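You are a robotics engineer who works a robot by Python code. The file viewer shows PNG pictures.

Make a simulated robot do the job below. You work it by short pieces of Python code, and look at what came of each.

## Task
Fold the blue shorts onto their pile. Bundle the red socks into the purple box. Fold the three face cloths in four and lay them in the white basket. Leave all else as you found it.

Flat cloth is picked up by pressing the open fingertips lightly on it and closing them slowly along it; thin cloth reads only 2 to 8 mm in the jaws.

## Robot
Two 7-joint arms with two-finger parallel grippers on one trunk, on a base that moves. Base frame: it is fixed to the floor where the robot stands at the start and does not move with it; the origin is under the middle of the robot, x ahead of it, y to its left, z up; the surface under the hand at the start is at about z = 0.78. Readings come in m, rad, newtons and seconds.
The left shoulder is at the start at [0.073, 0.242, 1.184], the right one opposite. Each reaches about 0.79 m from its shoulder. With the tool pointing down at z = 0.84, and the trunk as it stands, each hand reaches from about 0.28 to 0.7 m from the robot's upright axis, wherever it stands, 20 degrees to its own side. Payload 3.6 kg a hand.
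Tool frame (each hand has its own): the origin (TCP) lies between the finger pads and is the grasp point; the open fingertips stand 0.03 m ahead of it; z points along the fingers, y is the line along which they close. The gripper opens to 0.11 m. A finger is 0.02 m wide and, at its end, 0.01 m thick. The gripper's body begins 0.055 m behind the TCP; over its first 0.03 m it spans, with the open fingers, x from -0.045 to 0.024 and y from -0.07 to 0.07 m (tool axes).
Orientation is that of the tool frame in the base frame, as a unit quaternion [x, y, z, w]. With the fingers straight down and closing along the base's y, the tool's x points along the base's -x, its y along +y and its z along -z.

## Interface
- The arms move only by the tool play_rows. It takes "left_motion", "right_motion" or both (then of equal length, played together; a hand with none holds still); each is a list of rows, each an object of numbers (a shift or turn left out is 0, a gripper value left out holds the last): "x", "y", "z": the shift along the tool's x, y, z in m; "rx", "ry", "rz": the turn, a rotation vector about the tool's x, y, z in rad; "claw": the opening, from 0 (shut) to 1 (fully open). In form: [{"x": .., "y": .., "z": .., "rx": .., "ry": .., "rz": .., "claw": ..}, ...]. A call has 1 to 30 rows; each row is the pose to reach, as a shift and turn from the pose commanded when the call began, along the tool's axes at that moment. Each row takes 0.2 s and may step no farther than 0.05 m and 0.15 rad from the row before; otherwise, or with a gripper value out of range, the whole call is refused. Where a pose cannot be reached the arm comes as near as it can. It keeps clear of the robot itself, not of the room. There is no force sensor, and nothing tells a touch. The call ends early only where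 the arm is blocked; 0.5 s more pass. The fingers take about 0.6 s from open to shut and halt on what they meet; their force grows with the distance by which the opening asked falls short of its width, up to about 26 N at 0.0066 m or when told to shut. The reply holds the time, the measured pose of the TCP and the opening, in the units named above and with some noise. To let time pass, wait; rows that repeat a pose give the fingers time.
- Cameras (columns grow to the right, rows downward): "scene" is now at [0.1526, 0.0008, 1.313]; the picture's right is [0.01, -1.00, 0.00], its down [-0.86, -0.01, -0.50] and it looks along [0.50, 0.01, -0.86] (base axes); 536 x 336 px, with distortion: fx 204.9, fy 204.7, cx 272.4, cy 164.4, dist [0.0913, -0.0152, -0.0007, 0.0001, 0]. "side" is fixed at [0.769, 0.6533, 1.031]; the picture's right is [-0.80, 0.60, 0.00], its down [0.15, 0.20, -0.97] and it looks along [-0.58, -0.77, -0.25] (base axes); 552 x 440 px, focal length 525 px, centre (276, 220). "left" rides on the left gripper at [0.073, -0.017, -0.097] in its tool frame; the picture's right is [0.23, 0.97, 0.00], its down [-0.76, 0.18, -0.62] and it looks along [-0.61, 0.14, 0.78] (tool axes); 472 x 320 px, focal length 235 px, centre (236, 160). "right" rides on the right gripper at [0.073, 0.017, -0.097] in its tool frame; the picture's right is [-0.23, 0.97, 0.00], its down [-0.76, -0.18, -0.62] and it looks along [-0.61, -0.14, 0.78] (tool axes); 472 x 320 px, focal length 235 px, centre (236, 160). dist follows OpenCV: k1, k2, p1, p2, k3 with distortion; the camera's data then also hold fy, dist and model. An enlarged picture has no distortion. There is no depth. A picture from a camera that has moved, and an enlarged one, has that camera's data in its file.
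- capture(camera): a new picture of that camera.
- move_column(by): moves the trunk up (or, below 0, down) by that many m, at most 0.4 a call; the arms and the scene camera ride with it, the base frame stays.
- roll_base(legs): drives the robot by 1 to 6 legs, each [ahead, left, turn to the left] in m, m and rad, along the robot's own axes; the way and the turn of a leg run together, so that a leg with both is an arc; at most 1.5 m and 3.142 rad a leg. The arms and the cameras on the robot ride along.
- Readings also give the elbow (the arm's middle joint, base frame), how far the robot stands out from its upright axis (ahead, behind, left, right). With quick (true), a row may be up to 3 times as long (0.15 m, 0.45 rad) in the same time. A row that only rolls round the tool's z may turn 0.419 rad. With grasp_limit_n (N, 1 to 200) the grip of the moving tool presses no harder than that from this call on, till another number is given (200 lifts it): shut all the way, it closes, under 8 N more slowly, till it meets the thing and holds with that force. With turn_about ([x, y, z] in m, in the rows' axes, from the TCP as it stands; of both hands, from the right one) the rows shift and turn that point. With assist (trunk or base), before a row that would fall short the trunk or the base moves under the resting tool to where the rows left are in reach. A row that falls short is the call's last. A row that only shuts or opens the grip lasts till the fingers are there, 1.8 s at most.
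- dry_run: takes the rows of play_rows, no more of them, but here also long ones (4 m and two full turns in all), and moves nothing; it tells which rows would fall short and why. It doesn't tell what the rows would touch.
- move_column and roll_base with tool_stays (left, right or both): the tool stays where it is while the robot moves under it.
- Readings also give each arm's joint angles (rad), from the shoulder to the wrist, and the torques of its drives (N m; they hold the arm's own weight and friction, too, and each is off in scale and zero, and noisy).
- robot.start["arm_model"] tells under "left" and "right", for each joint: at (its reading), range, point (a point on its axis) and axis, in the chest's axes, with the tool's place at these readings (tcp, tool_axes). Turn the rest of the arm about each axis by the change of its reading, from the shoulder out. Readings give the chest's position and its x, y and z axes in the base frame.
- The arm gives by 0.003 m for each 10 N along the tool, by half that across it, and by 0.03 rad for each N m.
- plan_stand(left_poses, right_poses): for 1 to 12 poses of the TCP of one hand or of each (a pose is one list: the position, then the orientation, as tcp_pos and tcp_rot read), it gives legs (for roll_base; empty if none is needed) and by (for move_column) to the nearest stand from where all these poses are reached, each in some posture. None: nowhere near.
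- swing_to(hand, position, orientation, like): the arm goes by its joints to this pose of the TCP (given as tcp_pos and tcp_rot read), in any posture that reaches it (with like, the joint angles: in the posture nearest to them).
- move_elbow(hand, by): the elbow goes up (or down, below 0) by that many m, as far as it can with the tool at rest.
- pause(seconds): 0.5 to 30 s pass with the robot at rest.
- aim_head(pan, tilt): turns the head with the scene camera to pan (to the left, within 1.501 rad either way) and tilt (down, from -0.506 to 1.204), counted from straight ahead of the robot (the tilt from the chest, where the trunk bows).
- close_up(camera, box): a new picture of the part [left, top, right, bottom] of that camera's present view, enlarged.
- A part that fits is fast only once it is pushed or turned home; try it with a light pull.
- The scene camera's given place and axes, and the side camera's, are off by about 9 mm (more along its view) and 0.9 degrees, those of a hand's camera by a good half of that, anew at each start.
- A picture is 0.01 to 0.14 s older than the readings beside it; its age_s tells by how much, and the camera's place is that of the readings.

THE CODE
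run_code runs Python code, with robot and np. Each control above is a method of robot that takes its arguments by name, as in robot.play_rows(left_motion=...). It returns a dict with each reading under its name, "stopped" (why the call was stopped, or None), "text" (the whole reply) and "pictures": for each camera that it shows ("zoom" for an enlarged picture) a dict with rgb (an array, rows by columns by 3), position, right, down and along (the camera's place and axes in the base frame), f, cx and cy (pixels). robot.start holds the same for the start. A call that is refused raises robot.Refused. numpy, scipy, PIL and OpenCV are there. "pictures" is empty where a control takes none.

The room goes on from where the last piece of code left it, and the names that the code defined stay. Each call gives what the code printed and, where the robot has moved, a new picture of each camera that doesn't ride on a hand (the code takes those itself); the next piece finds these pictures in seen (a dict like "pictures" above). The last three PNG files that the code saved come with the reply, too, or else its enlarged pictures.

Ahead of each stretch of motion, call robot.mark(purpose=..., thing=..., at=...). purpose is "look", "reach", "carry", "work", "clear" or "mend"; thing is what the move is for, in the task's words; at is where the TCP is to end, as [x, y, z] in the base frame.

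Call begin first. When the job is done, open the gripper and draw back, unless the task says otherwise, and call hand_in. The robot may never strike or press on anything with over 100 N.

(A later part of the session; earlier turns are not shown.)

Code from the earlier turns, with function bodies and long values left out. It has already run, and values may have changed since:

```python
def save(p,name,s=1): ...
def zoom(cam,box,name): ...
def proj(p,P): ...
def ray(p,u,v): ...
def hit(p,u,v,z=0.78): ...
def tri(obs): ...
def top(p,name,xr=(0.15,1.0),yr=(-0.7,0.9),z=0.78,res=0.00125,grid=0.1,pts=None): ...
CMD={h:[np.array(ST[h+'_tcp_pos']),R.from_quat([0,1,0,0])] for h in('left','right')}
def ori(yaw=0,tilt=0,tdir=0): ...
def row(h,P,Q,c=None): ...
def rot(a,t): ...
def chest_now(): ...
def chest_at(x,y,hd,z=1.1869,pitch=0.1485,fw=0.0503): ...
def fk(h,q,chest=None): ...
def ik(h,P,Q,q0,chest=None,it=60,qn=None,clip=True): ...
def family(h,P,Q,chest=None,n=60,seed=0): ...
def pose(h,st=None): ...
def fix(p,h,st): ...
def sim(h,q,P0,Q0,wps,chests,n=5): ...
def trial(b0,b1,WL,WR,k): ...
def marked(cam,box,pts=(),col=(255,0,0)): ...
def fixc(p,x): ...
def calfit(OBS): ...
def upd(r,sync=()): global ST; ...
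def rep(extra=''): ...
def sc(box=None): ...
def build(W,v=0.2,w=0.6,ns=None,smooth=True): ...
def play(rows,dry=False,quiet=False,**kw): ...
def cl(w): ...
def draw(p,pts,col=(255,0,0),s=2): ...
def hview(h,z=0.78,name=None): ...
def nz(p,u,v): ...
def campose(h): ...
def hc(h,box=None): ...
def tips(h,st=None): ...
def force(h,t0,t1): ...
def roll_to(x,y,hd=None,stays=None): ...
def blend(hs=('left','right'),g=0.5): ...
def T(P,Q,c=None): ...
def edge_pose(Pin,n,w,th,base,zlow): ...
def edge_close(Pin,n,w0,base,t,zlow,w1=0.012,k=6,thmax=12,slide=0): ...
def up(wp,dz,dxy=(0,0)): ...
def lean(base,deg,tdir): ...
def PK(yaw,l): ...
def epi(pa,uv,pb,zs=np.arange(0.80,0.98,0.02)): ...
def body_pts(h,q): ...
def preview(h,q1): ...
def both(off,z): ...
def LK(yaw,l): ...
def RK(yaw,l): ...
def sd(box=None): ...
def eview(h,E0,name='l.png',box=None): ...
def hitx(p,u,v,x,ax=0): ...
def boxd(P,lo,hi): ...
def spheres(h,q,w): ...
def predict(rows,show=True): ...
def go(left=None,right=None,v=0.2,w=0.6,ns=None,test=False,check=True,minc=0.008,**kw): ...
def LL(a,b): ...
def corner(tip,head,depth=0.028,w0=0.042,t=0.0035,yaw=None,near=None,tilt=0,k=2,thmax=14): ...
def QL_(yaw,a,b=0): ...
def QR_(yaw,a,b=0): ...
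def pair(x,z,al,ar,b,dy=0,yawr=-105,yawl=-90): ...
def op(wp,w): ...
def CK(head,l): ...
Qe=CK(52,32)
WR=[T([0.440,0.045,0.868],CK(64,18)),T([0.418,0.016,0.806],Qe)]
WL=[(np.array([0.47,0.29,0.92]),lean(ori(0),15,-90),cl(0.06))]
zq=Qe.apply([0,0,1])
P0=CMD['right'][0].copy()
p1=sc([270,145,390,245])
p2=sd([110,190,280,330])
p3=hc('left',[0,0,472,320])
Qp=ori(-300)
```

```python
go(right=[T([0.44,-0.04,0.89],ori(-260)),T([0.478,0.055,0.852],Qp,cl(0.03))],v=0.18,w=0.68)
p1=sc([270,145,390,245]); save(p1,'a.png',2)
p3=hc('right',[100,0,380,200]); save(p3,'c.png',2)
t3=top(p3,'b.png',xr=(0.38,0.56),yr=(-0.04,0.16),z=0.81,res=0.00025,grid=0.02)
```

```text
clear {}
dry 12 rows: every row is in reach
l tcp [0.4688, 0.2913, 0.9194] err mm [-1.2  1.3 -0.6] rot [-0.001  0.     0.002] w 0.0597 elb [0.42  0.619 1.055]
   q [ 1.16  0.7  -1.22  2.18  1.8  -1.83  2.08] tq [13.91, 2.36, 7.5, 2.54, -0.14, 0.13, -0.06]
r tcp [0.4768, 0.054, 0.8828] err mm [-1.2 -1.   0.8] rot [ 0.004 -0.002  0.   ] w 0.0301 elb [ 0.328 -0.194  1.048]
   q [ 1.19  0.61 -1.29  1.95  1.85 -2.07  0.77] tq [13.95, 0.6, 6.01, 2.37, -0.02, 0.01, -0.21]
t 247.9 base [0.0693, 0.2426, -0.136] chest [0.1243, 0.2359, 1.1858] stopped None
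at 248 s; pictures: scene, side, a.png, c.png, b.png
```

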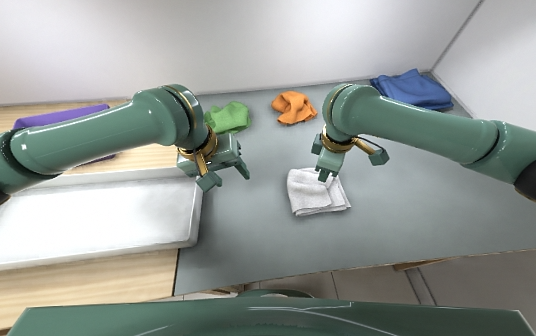

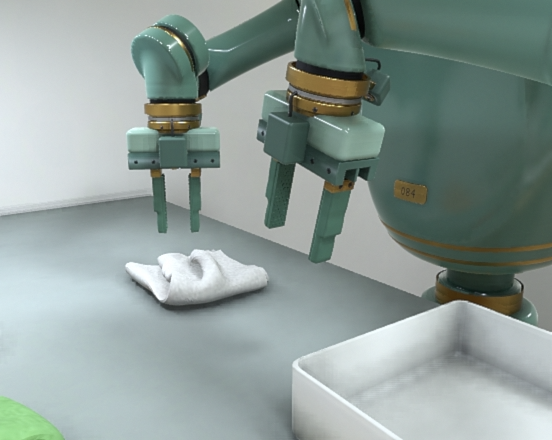

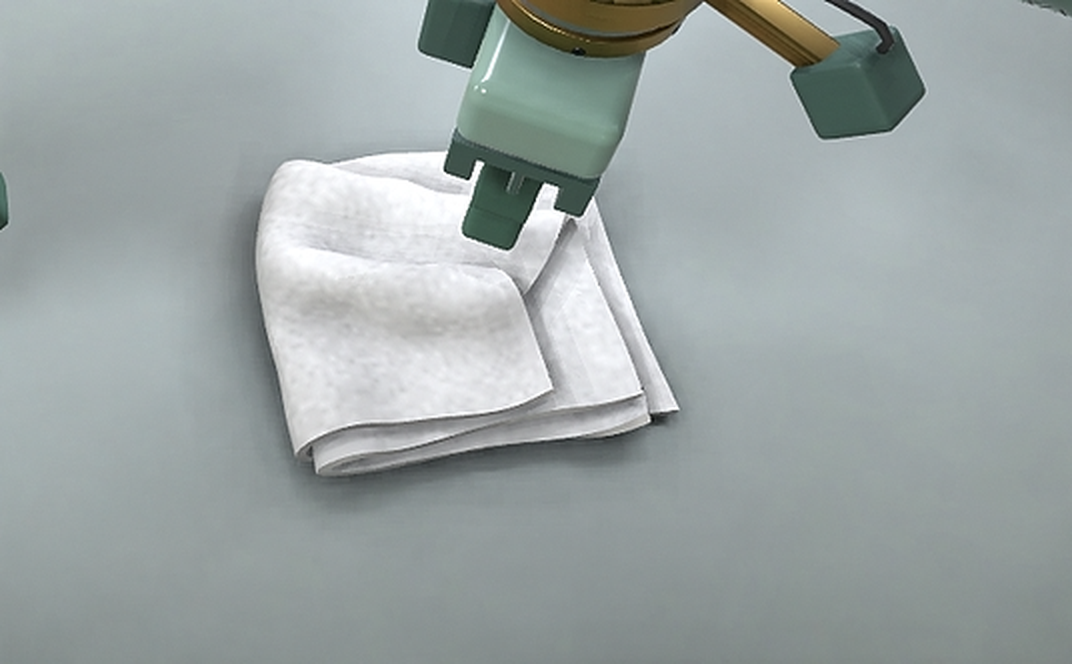

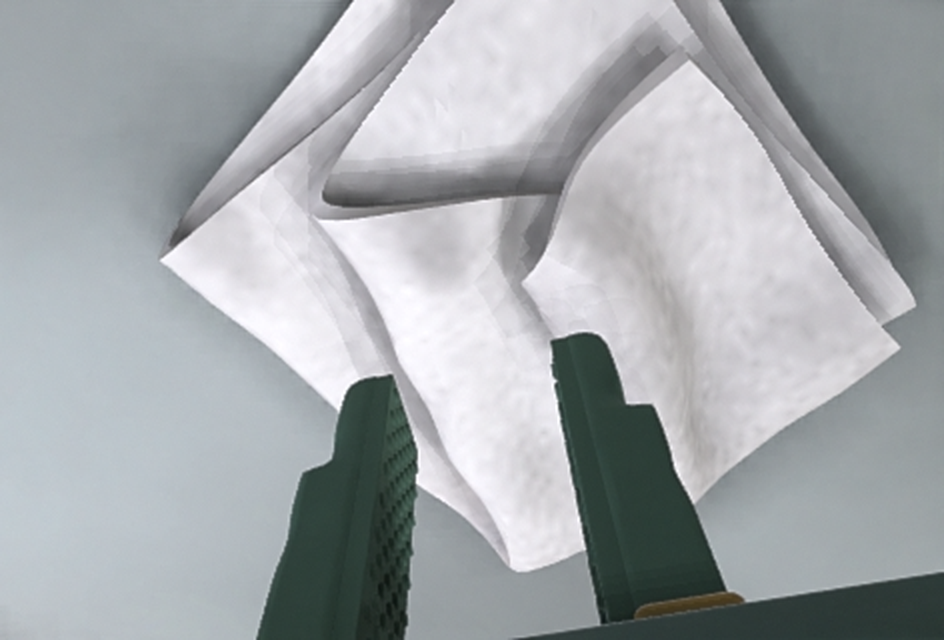

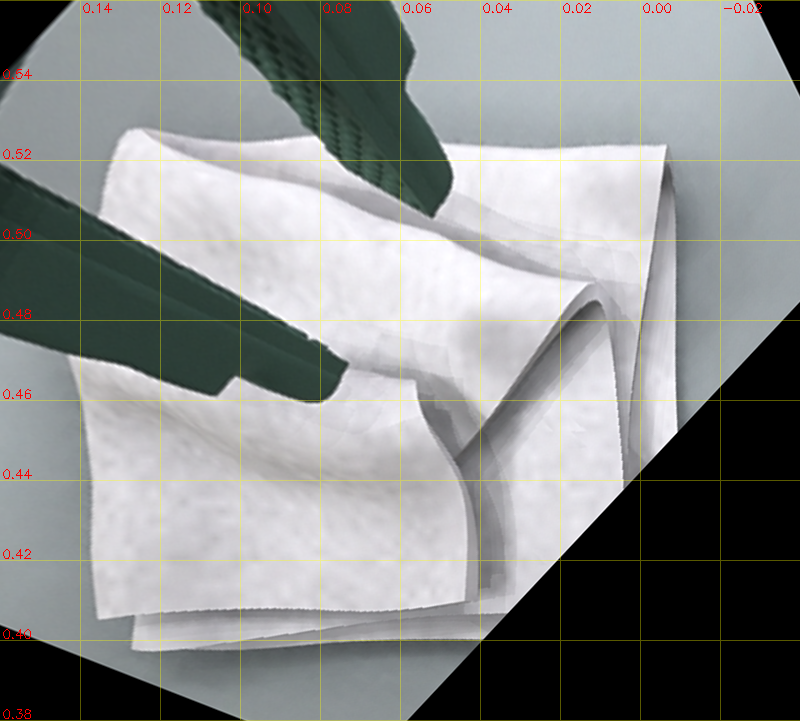

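```python
def tri_line(pa,ua,va,pb,b0,b1,n=60):
    best=None
    for s in np.linspace(-0.2,1.2,n):
        u=b0[0]+s*(b1[0]-b0[0]); v=b0[1]+s*(b1[1]-b0[1])
        P,e=tri([(pa,ua,va),(pb,u,v)])
        if best is None or e[0]<best[1]: best=(P,e[0],s)
    return best
for (u,v) in [(567,211),(555,238),(542,264),(528,289)]:
    print(tri_line(p1,u/2,v/2,p3,(320/2,217/2),(560/2,193/2)))
print('c4',tri([(p1,553/2,390/2),(p3,689/2,60/2)]))
print('crest',tri([(p1,503/2,268/2),(p3,523/2,283/2)]))
print('M41',tri([(p1,300/2,458/2),(p3,899/2,347/2)]))
print('C',tri([(p1,288/2,161/2),(p3,520/2,570/2)]))
print('M12',tri([(p1,583/2,137/2),(p3,162/2,260/2)]))
```

```text
(array([0.484, 0.016, 0.813]), 0.00012294524809522084, np.float64(0.08474576271186435))
(array([0.471, 0.025, 0.814]), 8.502202806427875e-05, np.float64(0.3694915254237287))
(array([0.46 , 0.034, 0.814]), 3.810030948534384e-05, np.float64(0.630508474576271))
(array([0.451, 0.042, 0.812]), 6.767230842867192e-05, np.float64(0.8677966101694914))
c4 (array([0.409, 0.044, 0.809]), [0.0012282192954332547, 0.0012282192954332443])
crest (array([0.46 , 0.052, 0.82 ]), [0.0024106350491471793, 0.0024106350491472327])
M41 (array([0.401, 0.146, 0.795]), [0.0026308920399916156, 0.00263089203999161])
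C (array([0.525, 0.128, 0.811]), [0.0003598976783926107, 0.0003598976783924321])
M12 (array([ 0.525, -0.006,  0.804]), [0.0012932096857712326, 0.0012932096857713213])
at 248 s; pictures: none, as the robot has not moved
```

```python
Qp=ori(-308); e=np.array([np.cos(np.radians(-38)),np.sin(np.radians(-38)),0])
Pc=np.array([0.473,0.058,0])
Z=lambda z: np.array([0,0,z])
go(right=[T(Pc+0.017*e+Z(0.830),Qp,cl(0.027)),T(Pc+0.014*e+Z(0.818),Qp),T(Pc+Z(0.815),Qp),T(Pc+Z(0.7905),Qp),(None,None,0.0)],v=0.06)
p1=sc([270,145,390,245]); save(p1,'a.png',2)
p3=hc('right',[100,0,380,200]); save(p3,'c.png',2)
p2=sd([110,190,280,330]); save(p2,'b.png',2)
```

```text
clear {}
dry 11 rows: every row is in reach
l tcp [0.4677, 0.2933, 0.9199] err mm [-2.3  3.3 -0.1] rot [-0.001  0.     0.002] w 0.0597 elb [0.42  0.62  1.053]
   q [ 1.16  0.71 -1.22  2.18  1.8  -1.83  2.08] tq [13.37, 1.53, 7.21, 2.43, -0.11, 0.11, -0.1]
r tcp [0.472, 0.0607, 0.8228] err mm [-1.   2.7  2.3] rot [ 0.006 -0.004  0.001] w 0.0000 elb [ 0.308 -0.183  1.015]
   q [ 1.04  0.58 -1.29  1.87  1.65 -1.97  0.8 ] tq [10.95, 1.57, 3.76, 2.46, 0.23, -0.13, -0.11]
t 255.1 base [0.0693, 0.2426, -0.136] chest [0.1241, 0.236, 1.1854] stopped None
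at 255 s; pictures: scene, side, a.png, c.png, b.png
```

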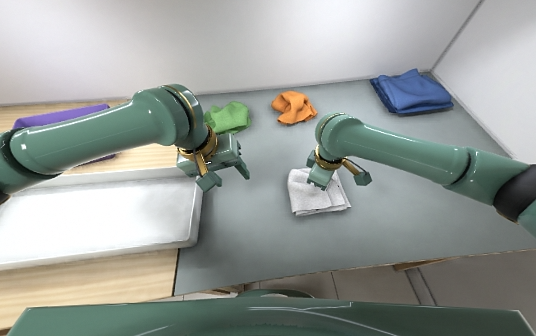

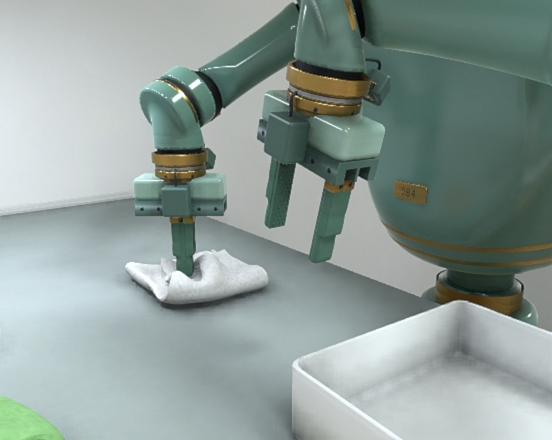

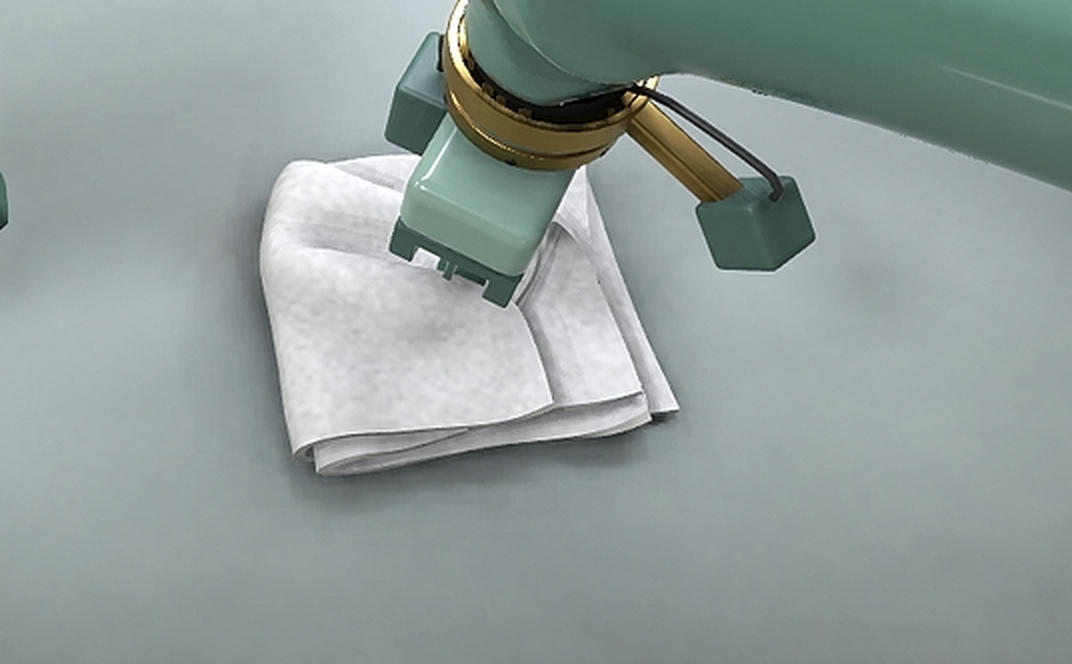

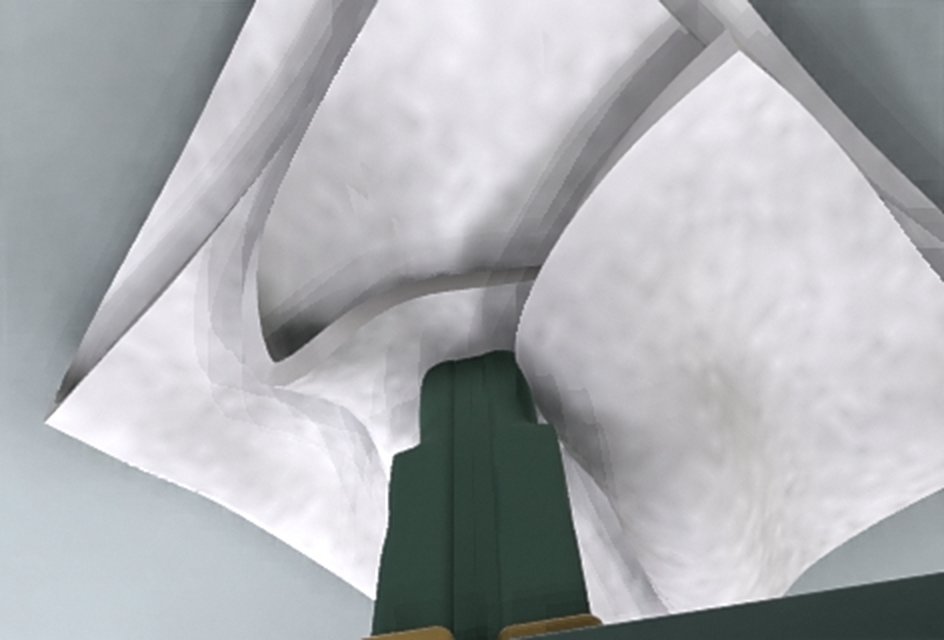

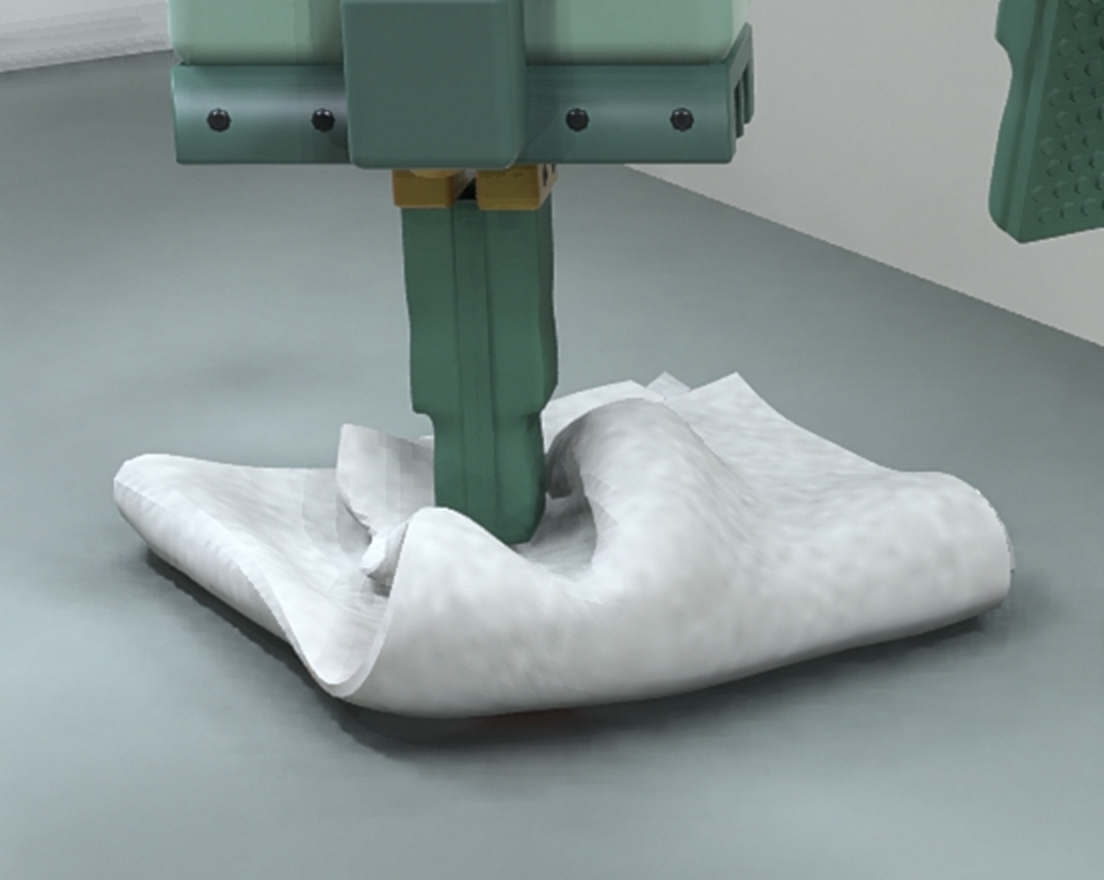

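```python
go(right=[T(Pc+0.022*e+Z(0.7925),ori(-300))],v=0.04)
p1=sc([270,145,390,245]); save(p1,'a.png',2)
p3=hc('right',[100,0,380,200]); save(p3,'c.png',2)
p2=sd([110,190,280,330]); save(p2,'b.png',2)
```

```text
clear {}
dry 3 rows: every row is in reach
l tcp [0.4676, 0.2934, 0.92] err mm [-2.4  3.4  0. ] rot [-0.001  0.     0.002] w 0.0597 elb [0.42  0.62  1.053]
   q [ 1.16  0.71 -1.22  2.18  1.8  -1.83  2.08] tq [13.8, 1.44, 7.67, 2.25, -0.13, 0.12, -0.1]
r tcp [0.4859, 0.0476, 0.8234] err mm [-4.4  3.1  0.9] rot [0.004 0.    0.004] w 0.0000 elb [ 0.311 -0.183  1.016]
   q [ 1.06  0.58 -1.27  1.82  1.66 -1.96  0.6 ] tq [13.55, 2.91, 5.43, 2.02, -0.76, -0.62, -0.23]
t 256.1 base [0.0693, 0.2426, -0.136] chest [0.124, 0.2361, 1.1854] stopped None
at 256 s; pictures: scene, side, a.png, c.png, b.png
```

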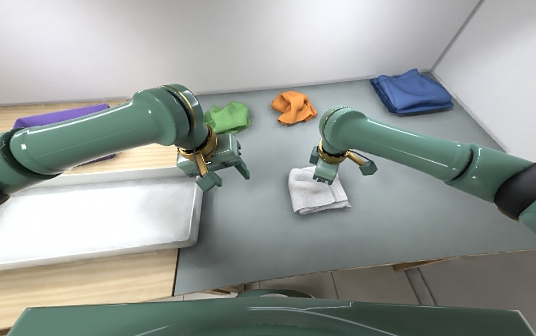

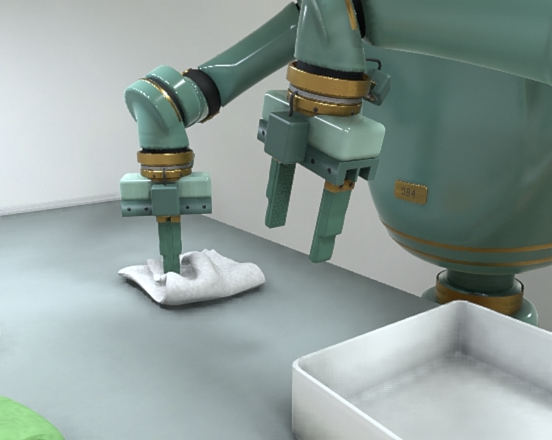

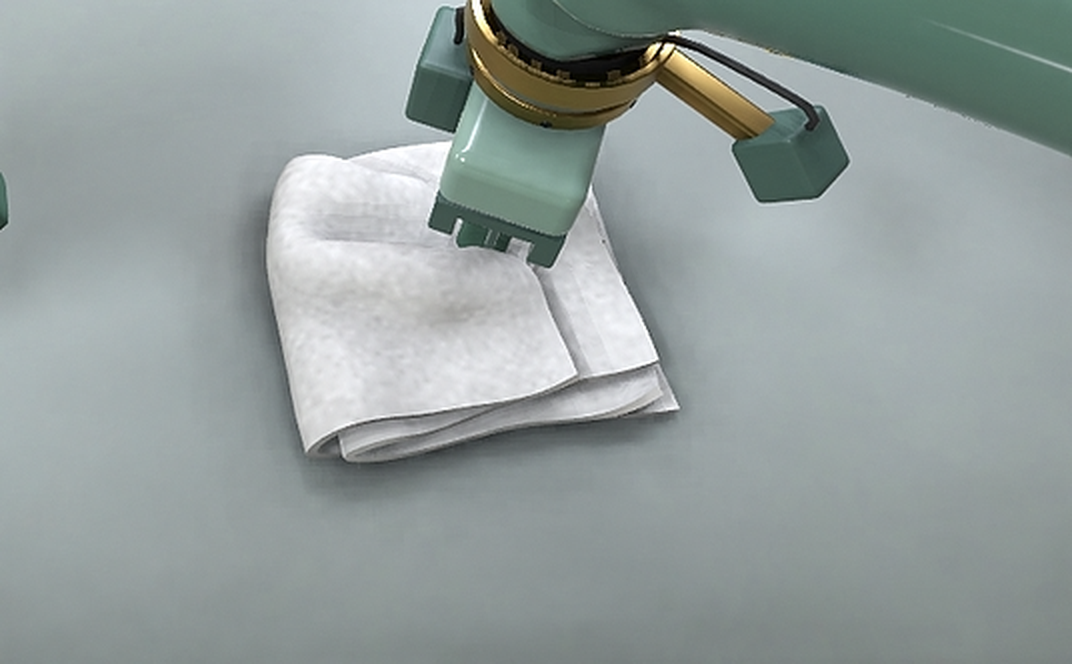

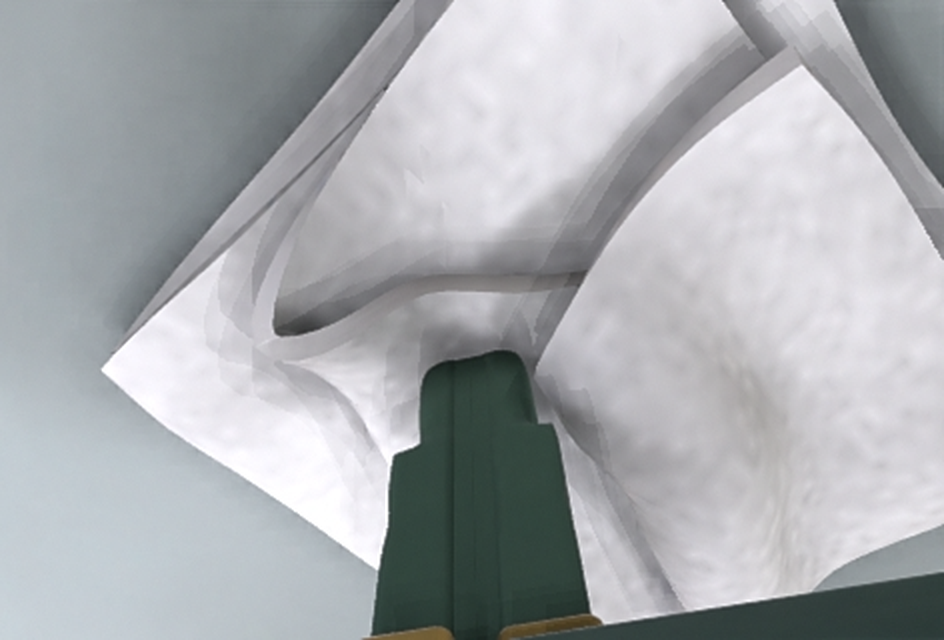

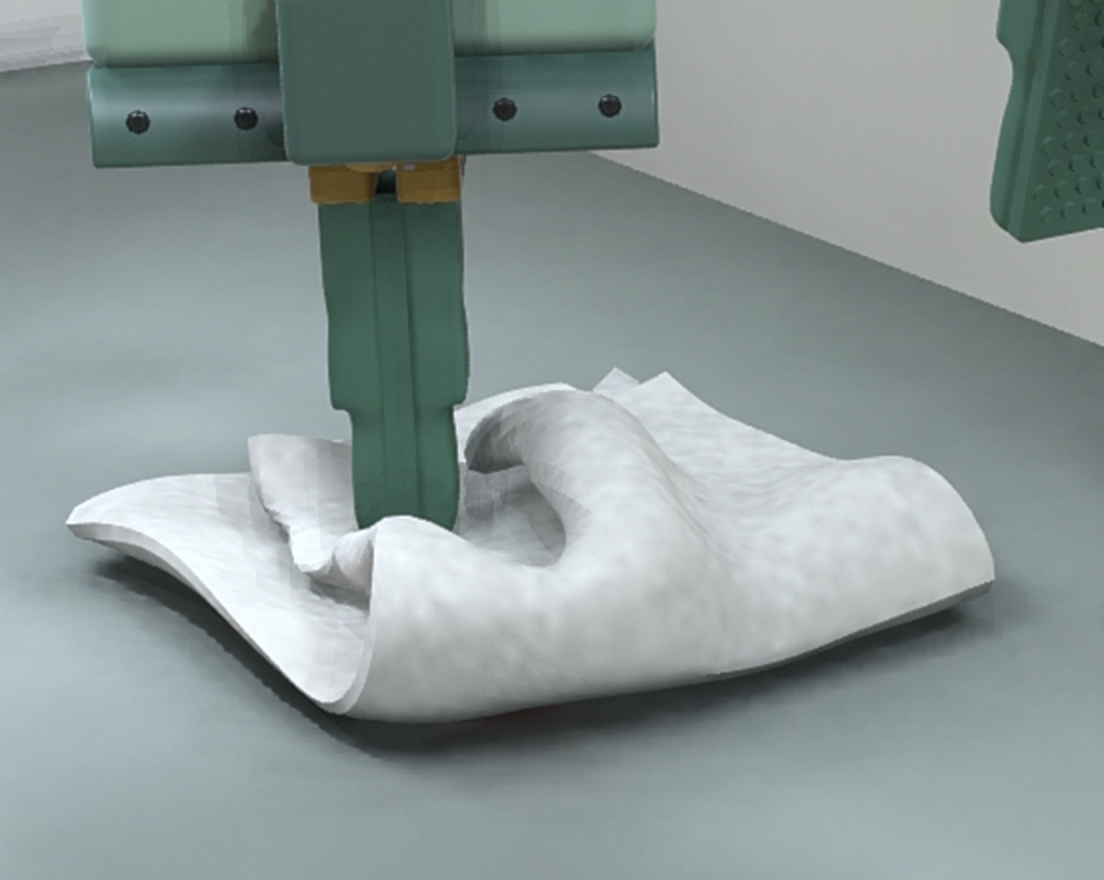

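```python
print('c4',tri([(p1,578/2,377/2),(p3,803/2,66/2)]))
print('c3',hit(p1,659/2,361/2,0.797))
def show(W):
    for P,Q,c in W:
        if P is None: print(None,c); continue
        z=Q.apply([0,0,1]); y=Q.apply([0,1,0]); x=Q.apply([1,0,0]); w=(c or 0)*0.11
        print('tip',np.round(P+0.03*z,4),'z',np.round(z,2),'x',np.round(x,2),'w %.3f'%w,'f+',np.round(P+0.03*z+y*w/2,4),'f-',np.round(P+0.03*z-y*w/2,4))
W=corner(np.array([0.42,0.035,0.80]),45,near=-225); print(type(W),len(W)); show(W)
import dis
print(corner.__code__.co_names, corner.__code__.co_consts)
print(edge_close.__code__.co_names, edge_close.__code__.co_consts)
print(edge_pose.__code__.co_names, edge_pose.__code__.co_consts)
```

```text
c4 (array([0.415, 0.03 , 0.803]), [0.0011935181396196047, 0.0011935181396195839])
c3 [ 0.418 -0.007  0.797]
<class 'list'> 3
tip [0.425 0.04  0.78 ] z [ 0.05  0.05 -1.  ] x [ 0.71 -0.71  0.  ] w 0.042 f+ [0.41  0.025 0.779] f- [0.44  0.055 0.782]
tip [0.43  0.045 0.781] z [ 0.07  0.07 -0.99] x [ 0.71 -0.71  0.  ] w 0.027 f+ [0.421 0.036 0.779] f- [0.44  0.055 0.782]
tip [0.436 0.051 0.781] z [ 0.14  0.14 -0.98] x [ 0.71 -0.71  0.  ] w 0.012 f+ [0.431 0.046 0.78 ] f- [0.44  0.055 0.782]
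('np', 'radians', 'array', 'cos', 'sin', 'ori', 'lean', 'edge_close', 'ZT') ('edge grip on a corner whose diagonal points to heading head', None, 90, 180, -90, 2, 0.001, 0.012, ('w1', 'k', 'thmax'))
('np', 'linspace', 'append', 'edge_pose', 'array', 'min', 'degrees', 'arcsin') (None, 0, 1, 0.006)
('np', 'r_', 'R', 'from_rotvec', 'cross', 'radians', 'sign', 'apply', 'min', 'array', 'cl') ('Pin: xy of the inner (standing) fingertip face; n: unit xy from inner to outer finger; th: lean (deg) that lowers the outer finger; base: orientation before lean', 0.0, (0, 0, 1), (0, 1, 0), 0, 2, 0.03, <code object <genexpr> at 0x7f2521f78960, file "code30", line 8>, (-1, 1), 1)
at 256 s; pictures: none, as the robot has not moved
```

```python
robot.mark(purpose="mend",thing="white face cloth",at=[0.425,0.035,0.838])
Qg=CK(65,35); hd=np.array([np.cos(np.radians(65)),np.sin(np.radians(65)),0])
G=np.array([0.433,0.052,0.8135])
W=[T([0.484,0.046,0.835],ori(-296),cl(0.0)),T([0.445,0.02,0.855],CK(25,12),cl(0.04)),T(G-0.03*hd+Z(0.022),Qg,cl(0.04)),T(G-0.026*hd+Z(0.002),Qg)]
go(right=W,v=0.12,w=0.68)
p3=hc('right',[100,0,380,200]); save(p3,'c.png',2)
p2=sd([110,190,280,330]); save(p2,'b.png',2)
p1=sc([270,145,390,245]); save(p1,'a.png',2)
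```

```text
clear {}
dry 16 rows: every row is in reach
l tcp [0.4679, 0.2932, 0.9198] err mm [-2.1  3.2 -0.2] rot [-0.001  0.     0.002] w 0.0597 elb [0.421 0.624 1.055]
   q [ 1.16  0.71 -1.22  2.18  1.8  -1.84  2.08] tq [14.02, 0.81, 7.52, 2.15, -0.04, 0.16, -0.12]
r tcp [0.4133, 0.0139, 0.8392] err mm [-1.4  1.1 -0.9] rot [ 0.002 -0.003  0.   ] w 0.0399 elb [ 0.158 -0.279  1.038]
   q [ 0.57  1.09 -0.94  2.19  1.44 -1.05 -1.68] tq [8.3, 6.75, 5.28, 4.44, 0.13, 0.31, -0.18]
t 259.8 base [0.0693, 0.2426, -0.136] chest [0.1244, 0.2358, 1.1852] stopped None
at 260 s; pictures: scene, side, c.png, b.png, a.png
```

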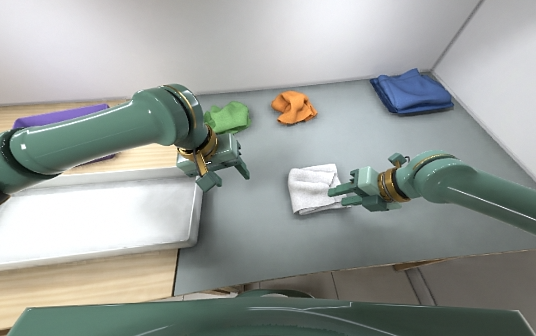

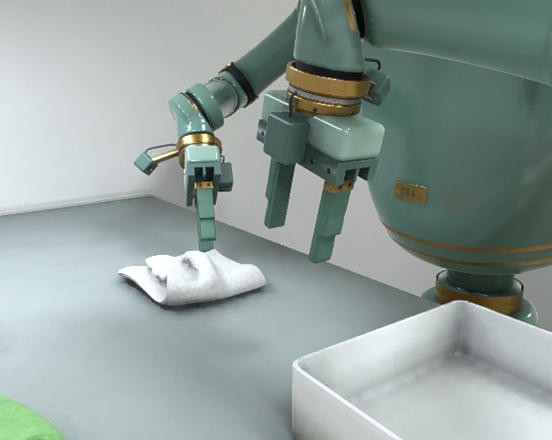

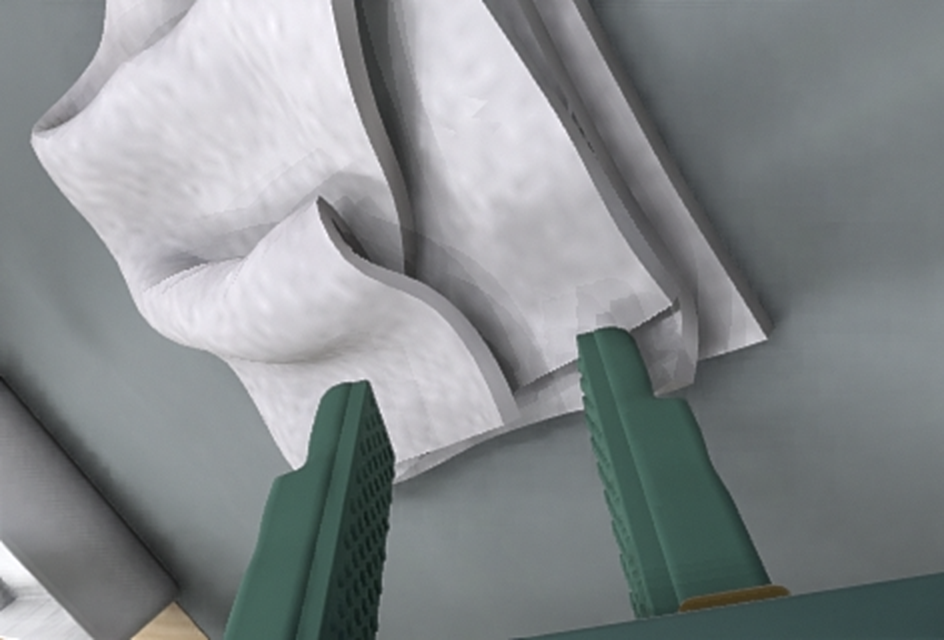

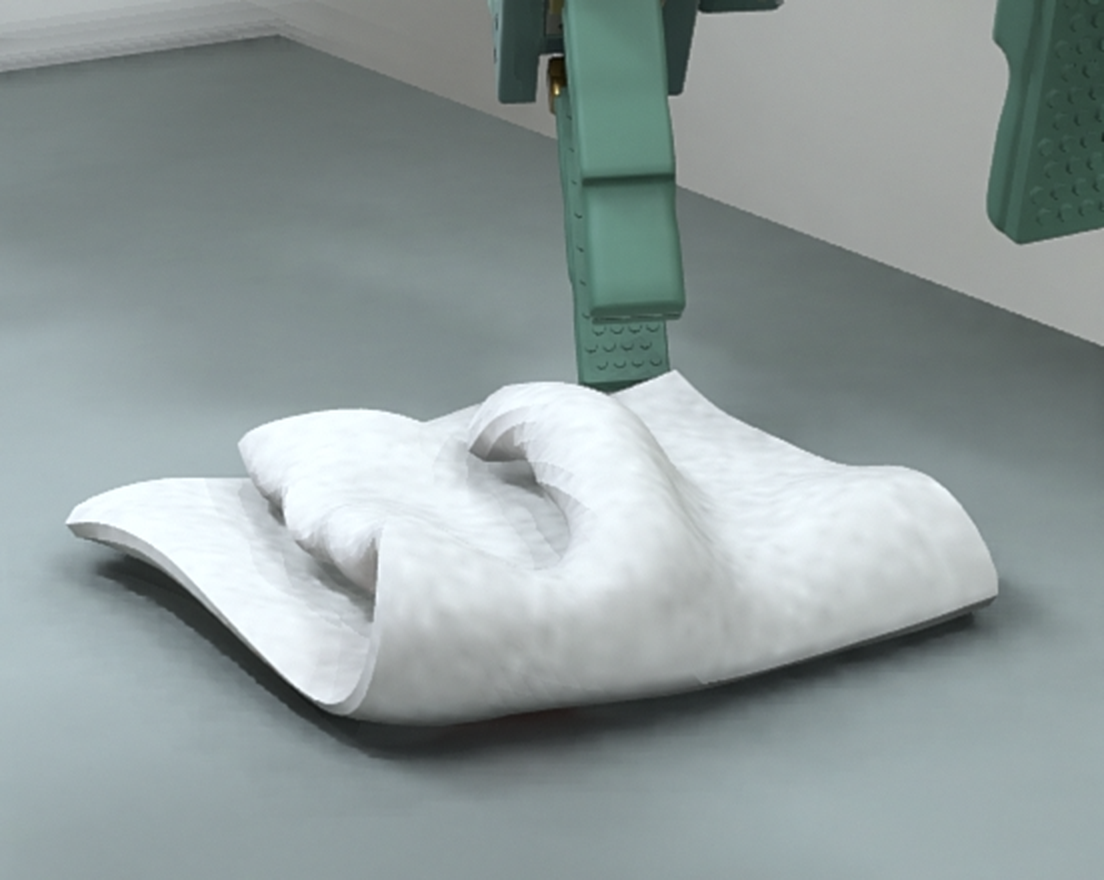

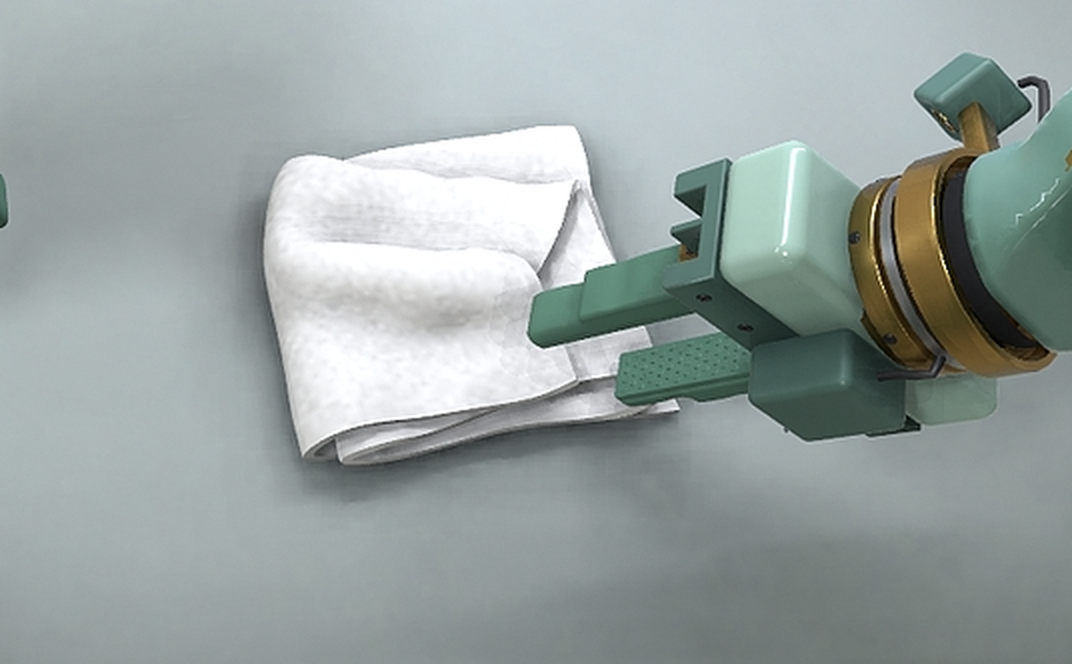

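```python
G=np.array([0.436,0.052,0.8115])
go(right=[T(G-0.018*hd,Qg),T(G,Qg,cl(0.036)),T(G+Z(0.003),Qg,cl(0.012)),(None,None,0.0)],v=0.06)
p3=hc('right',[100,0,380,200]); save(p3,'c.png',2)
p1=sc([270,145,390,245]); save(p1,'a.png',2)
```

```text
clear {}
dry 5 rows: every row is in reach
l tcp [0.4679, 0.2931, 0.9198] err mm [-2.1  3.1 -0.2] rot [-0.001  0.     0.002] w 0.0597 elb [0.422 0.624 1.052]
   q [ 1.16  0.71 -1.22  2.18  1.8  -1.83  2.08] tq [14.12, 1.31, 7.5, 2.67, -0.09, 0.21, -0.13]
r tcp [0.4271, 0.0368, 0.837] err mm [-1.6  0.4 -2.1] rot [0.003 0.001 0.002] w 0.0035 elb [ 0.178 -0.265  1.018]
   q [ 0.62  0.99 -0.96  2.16  1.42 -1.13 -1.6 ] tq [9.05, 4.95, 5.69, 4.23, 0.19, 0.37, -0.21]
t 266.1 base [0.0693, 0.2426, -0.136] chest [0.1244, 0.2357, 1.1852] stopped None
at 266 s; pictures: scene, side, c.png, a.png
```

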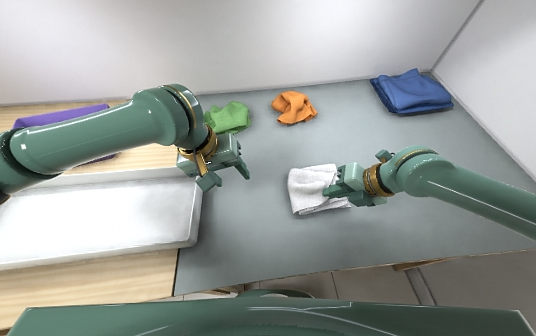

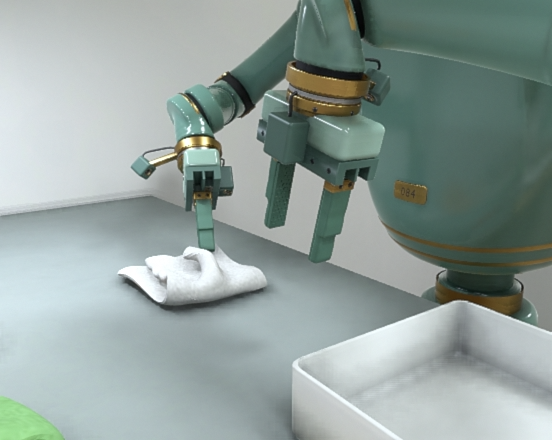

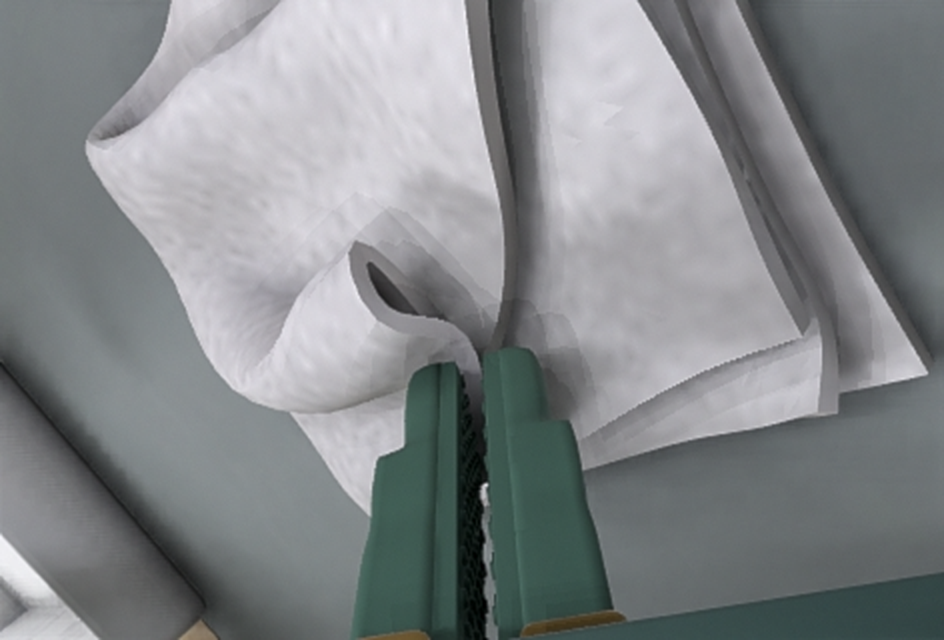

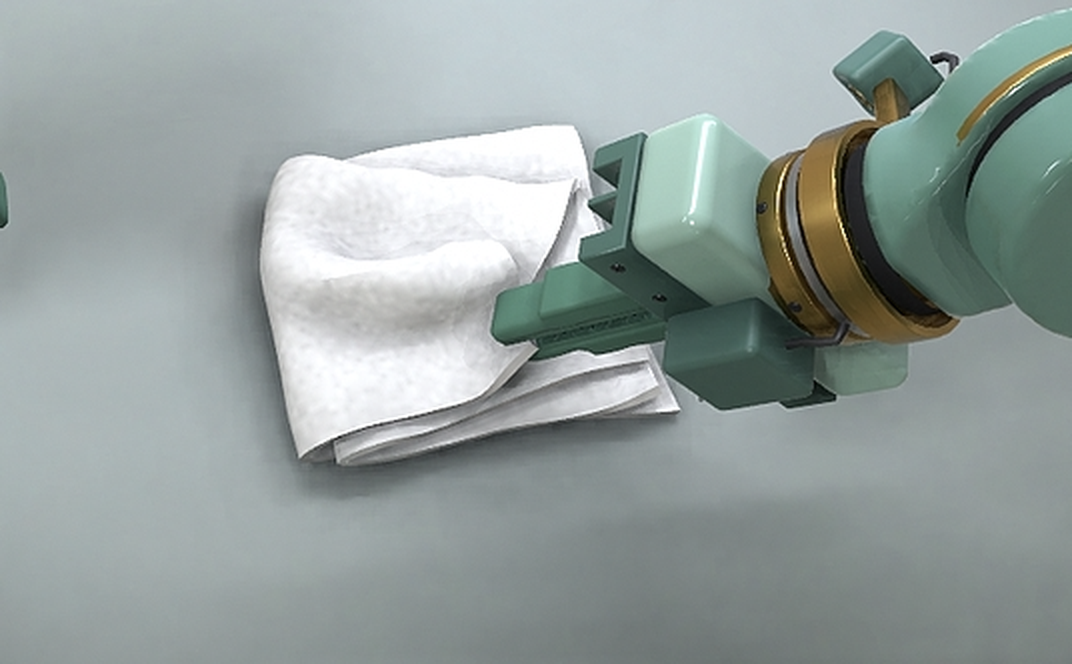

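```python
for l in (20,30,40):
  for Hx,Hz in ((0.46,1.17),(0.48,1.19)):
    Qh=lean(ori(-270),l,90)
    W=[T([0.44,0.065,0.90],CK(55,28)),T([0.455,0.08,1.04],lean(ori(-250),l,80)),T([Hx,0.08,Hz],Qh)]
    print(l,Hx,Hz); go(right=W,v=0.2,test=True)
```

```text
20 0.46 1.17
pred r [ 1.962  0.713 -1.223  1.887  2.752 -2.039  0.294] elb [ 0.328 -0.221  1.253] err 0.000 marg 0.11
clear {}
dry 13 rows: every row is in reach
20 0.48 1.19
pred r [ 2.008  0.663 -1.243  1.763  2.796 -2.093  0.269] elb [ 0.335 -0.209  1.266] err 0.000 marg 0.07
clear {'shelf': (0.047, 'r', 'body', 12)}
dry 13 rows: every row is in reach
30 0.46 1.17
pred r [ 1.829  0.789 -1.104  1.918  2.71  -1.918  0.189] elb [ 0.317 -0.239  1.221] err 0.000 marg 0.15
clear {}
dry 13 rows: every row is in reach
30 0.48 1.19
pred r [ 1.882  0.736 -1.126  1.797  2.752 -1.974  0.174] elb [ 0.327 -0.227  1.235] err 0.000 marg 0.11
clear {'shelf': (0.047, 'r', 'body', 12)}
dry 13 rows: every row is in reach
40 0.46 1.17
pred r [ 1.691  0.857 -0.999  1.946  2.681 -1.782  0.063] elb [ 0.302 -0.254  1.192] err 0.000 marg 0.16
clear {}
dry 14 rows: every row is in reach
40 0.48 1.19
pred r [ 1.752  0.801 -1.022  1.829  2.722 -1.839  0.06 ] elb [ 0.315 -0.243  1.205] err 0.000 marg 0.14
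clear {'shelf': (0.047, 'r', 'body', 13)}
dry 14 rows: every row is in reach
at 266 s; pictures: scene, side
```

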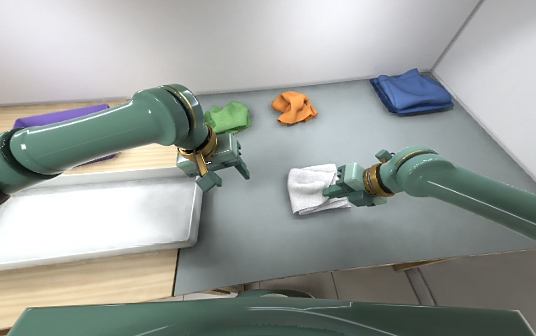

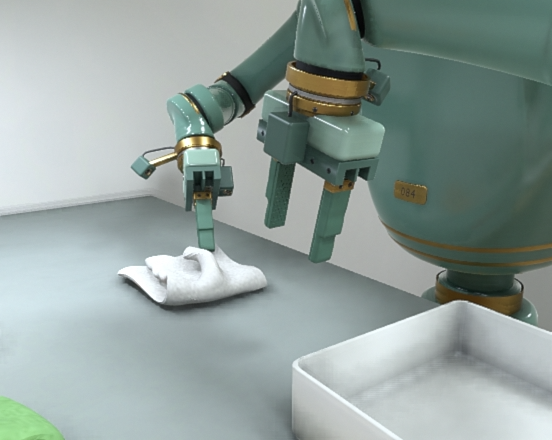

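```python
robot.mark(purpose="mend",thing="white face cloth",at=[0.46,0.065,1.20])
Qh=lean(ori(-270),32,90)
W=[T([0.44,0.065,0.90],CK(55,28)),T([0.455,0.08,1.04],lean(ori(-250),32,80)),T([0.46,0.08,1.175],Qh)]
go(right=W,v=0.2)
import time; time.sleep(1.5)
p1=sc([220,60,420,260]); save(p1,'a.png',2)
p2=sd([40,0,360,320]); save(p2,'b.png',2)
p3=hc('right',[0,0,472,320]); save(p3,'c.png',2)
```

```text
clear {}
dry 13 rows: every row is in reach
l tcp [0.4679, 0.293, 0.9197] err mm [-2.1  3.  -0.3] rot [-0.001  0.     0.002] w 0.0597 elb [0.422 0.624 1.052]
   q [ 1.16  0.7  -1.22  2.18  1.8  -1.83  2.08] tq [13.29, 1.47, 7.57, 2.02, -0.04, 0.19, -0.06]
r tcp [0.4544, 0.0645, 1.1989] err mm [-5.6  0.4 -1.5] rot [ 0.005 -0.002  0.002] w 0.0035 elb [ 0.31  -0.245  1.218]
   q [ 1.83  0.82 -1.1   1.94  2.72 -1.87  0.16] tq [13.64, -0.15, 6.06, -1.24, 0.21, 0.47, -0.14]
t 269.2 base [0.0693, 0.2426, -0.136] chest [0.1244, 0.2357, 1.1851] stopped None
at 272 s; pictures: scene, side, a.png, b.png, c.png
```

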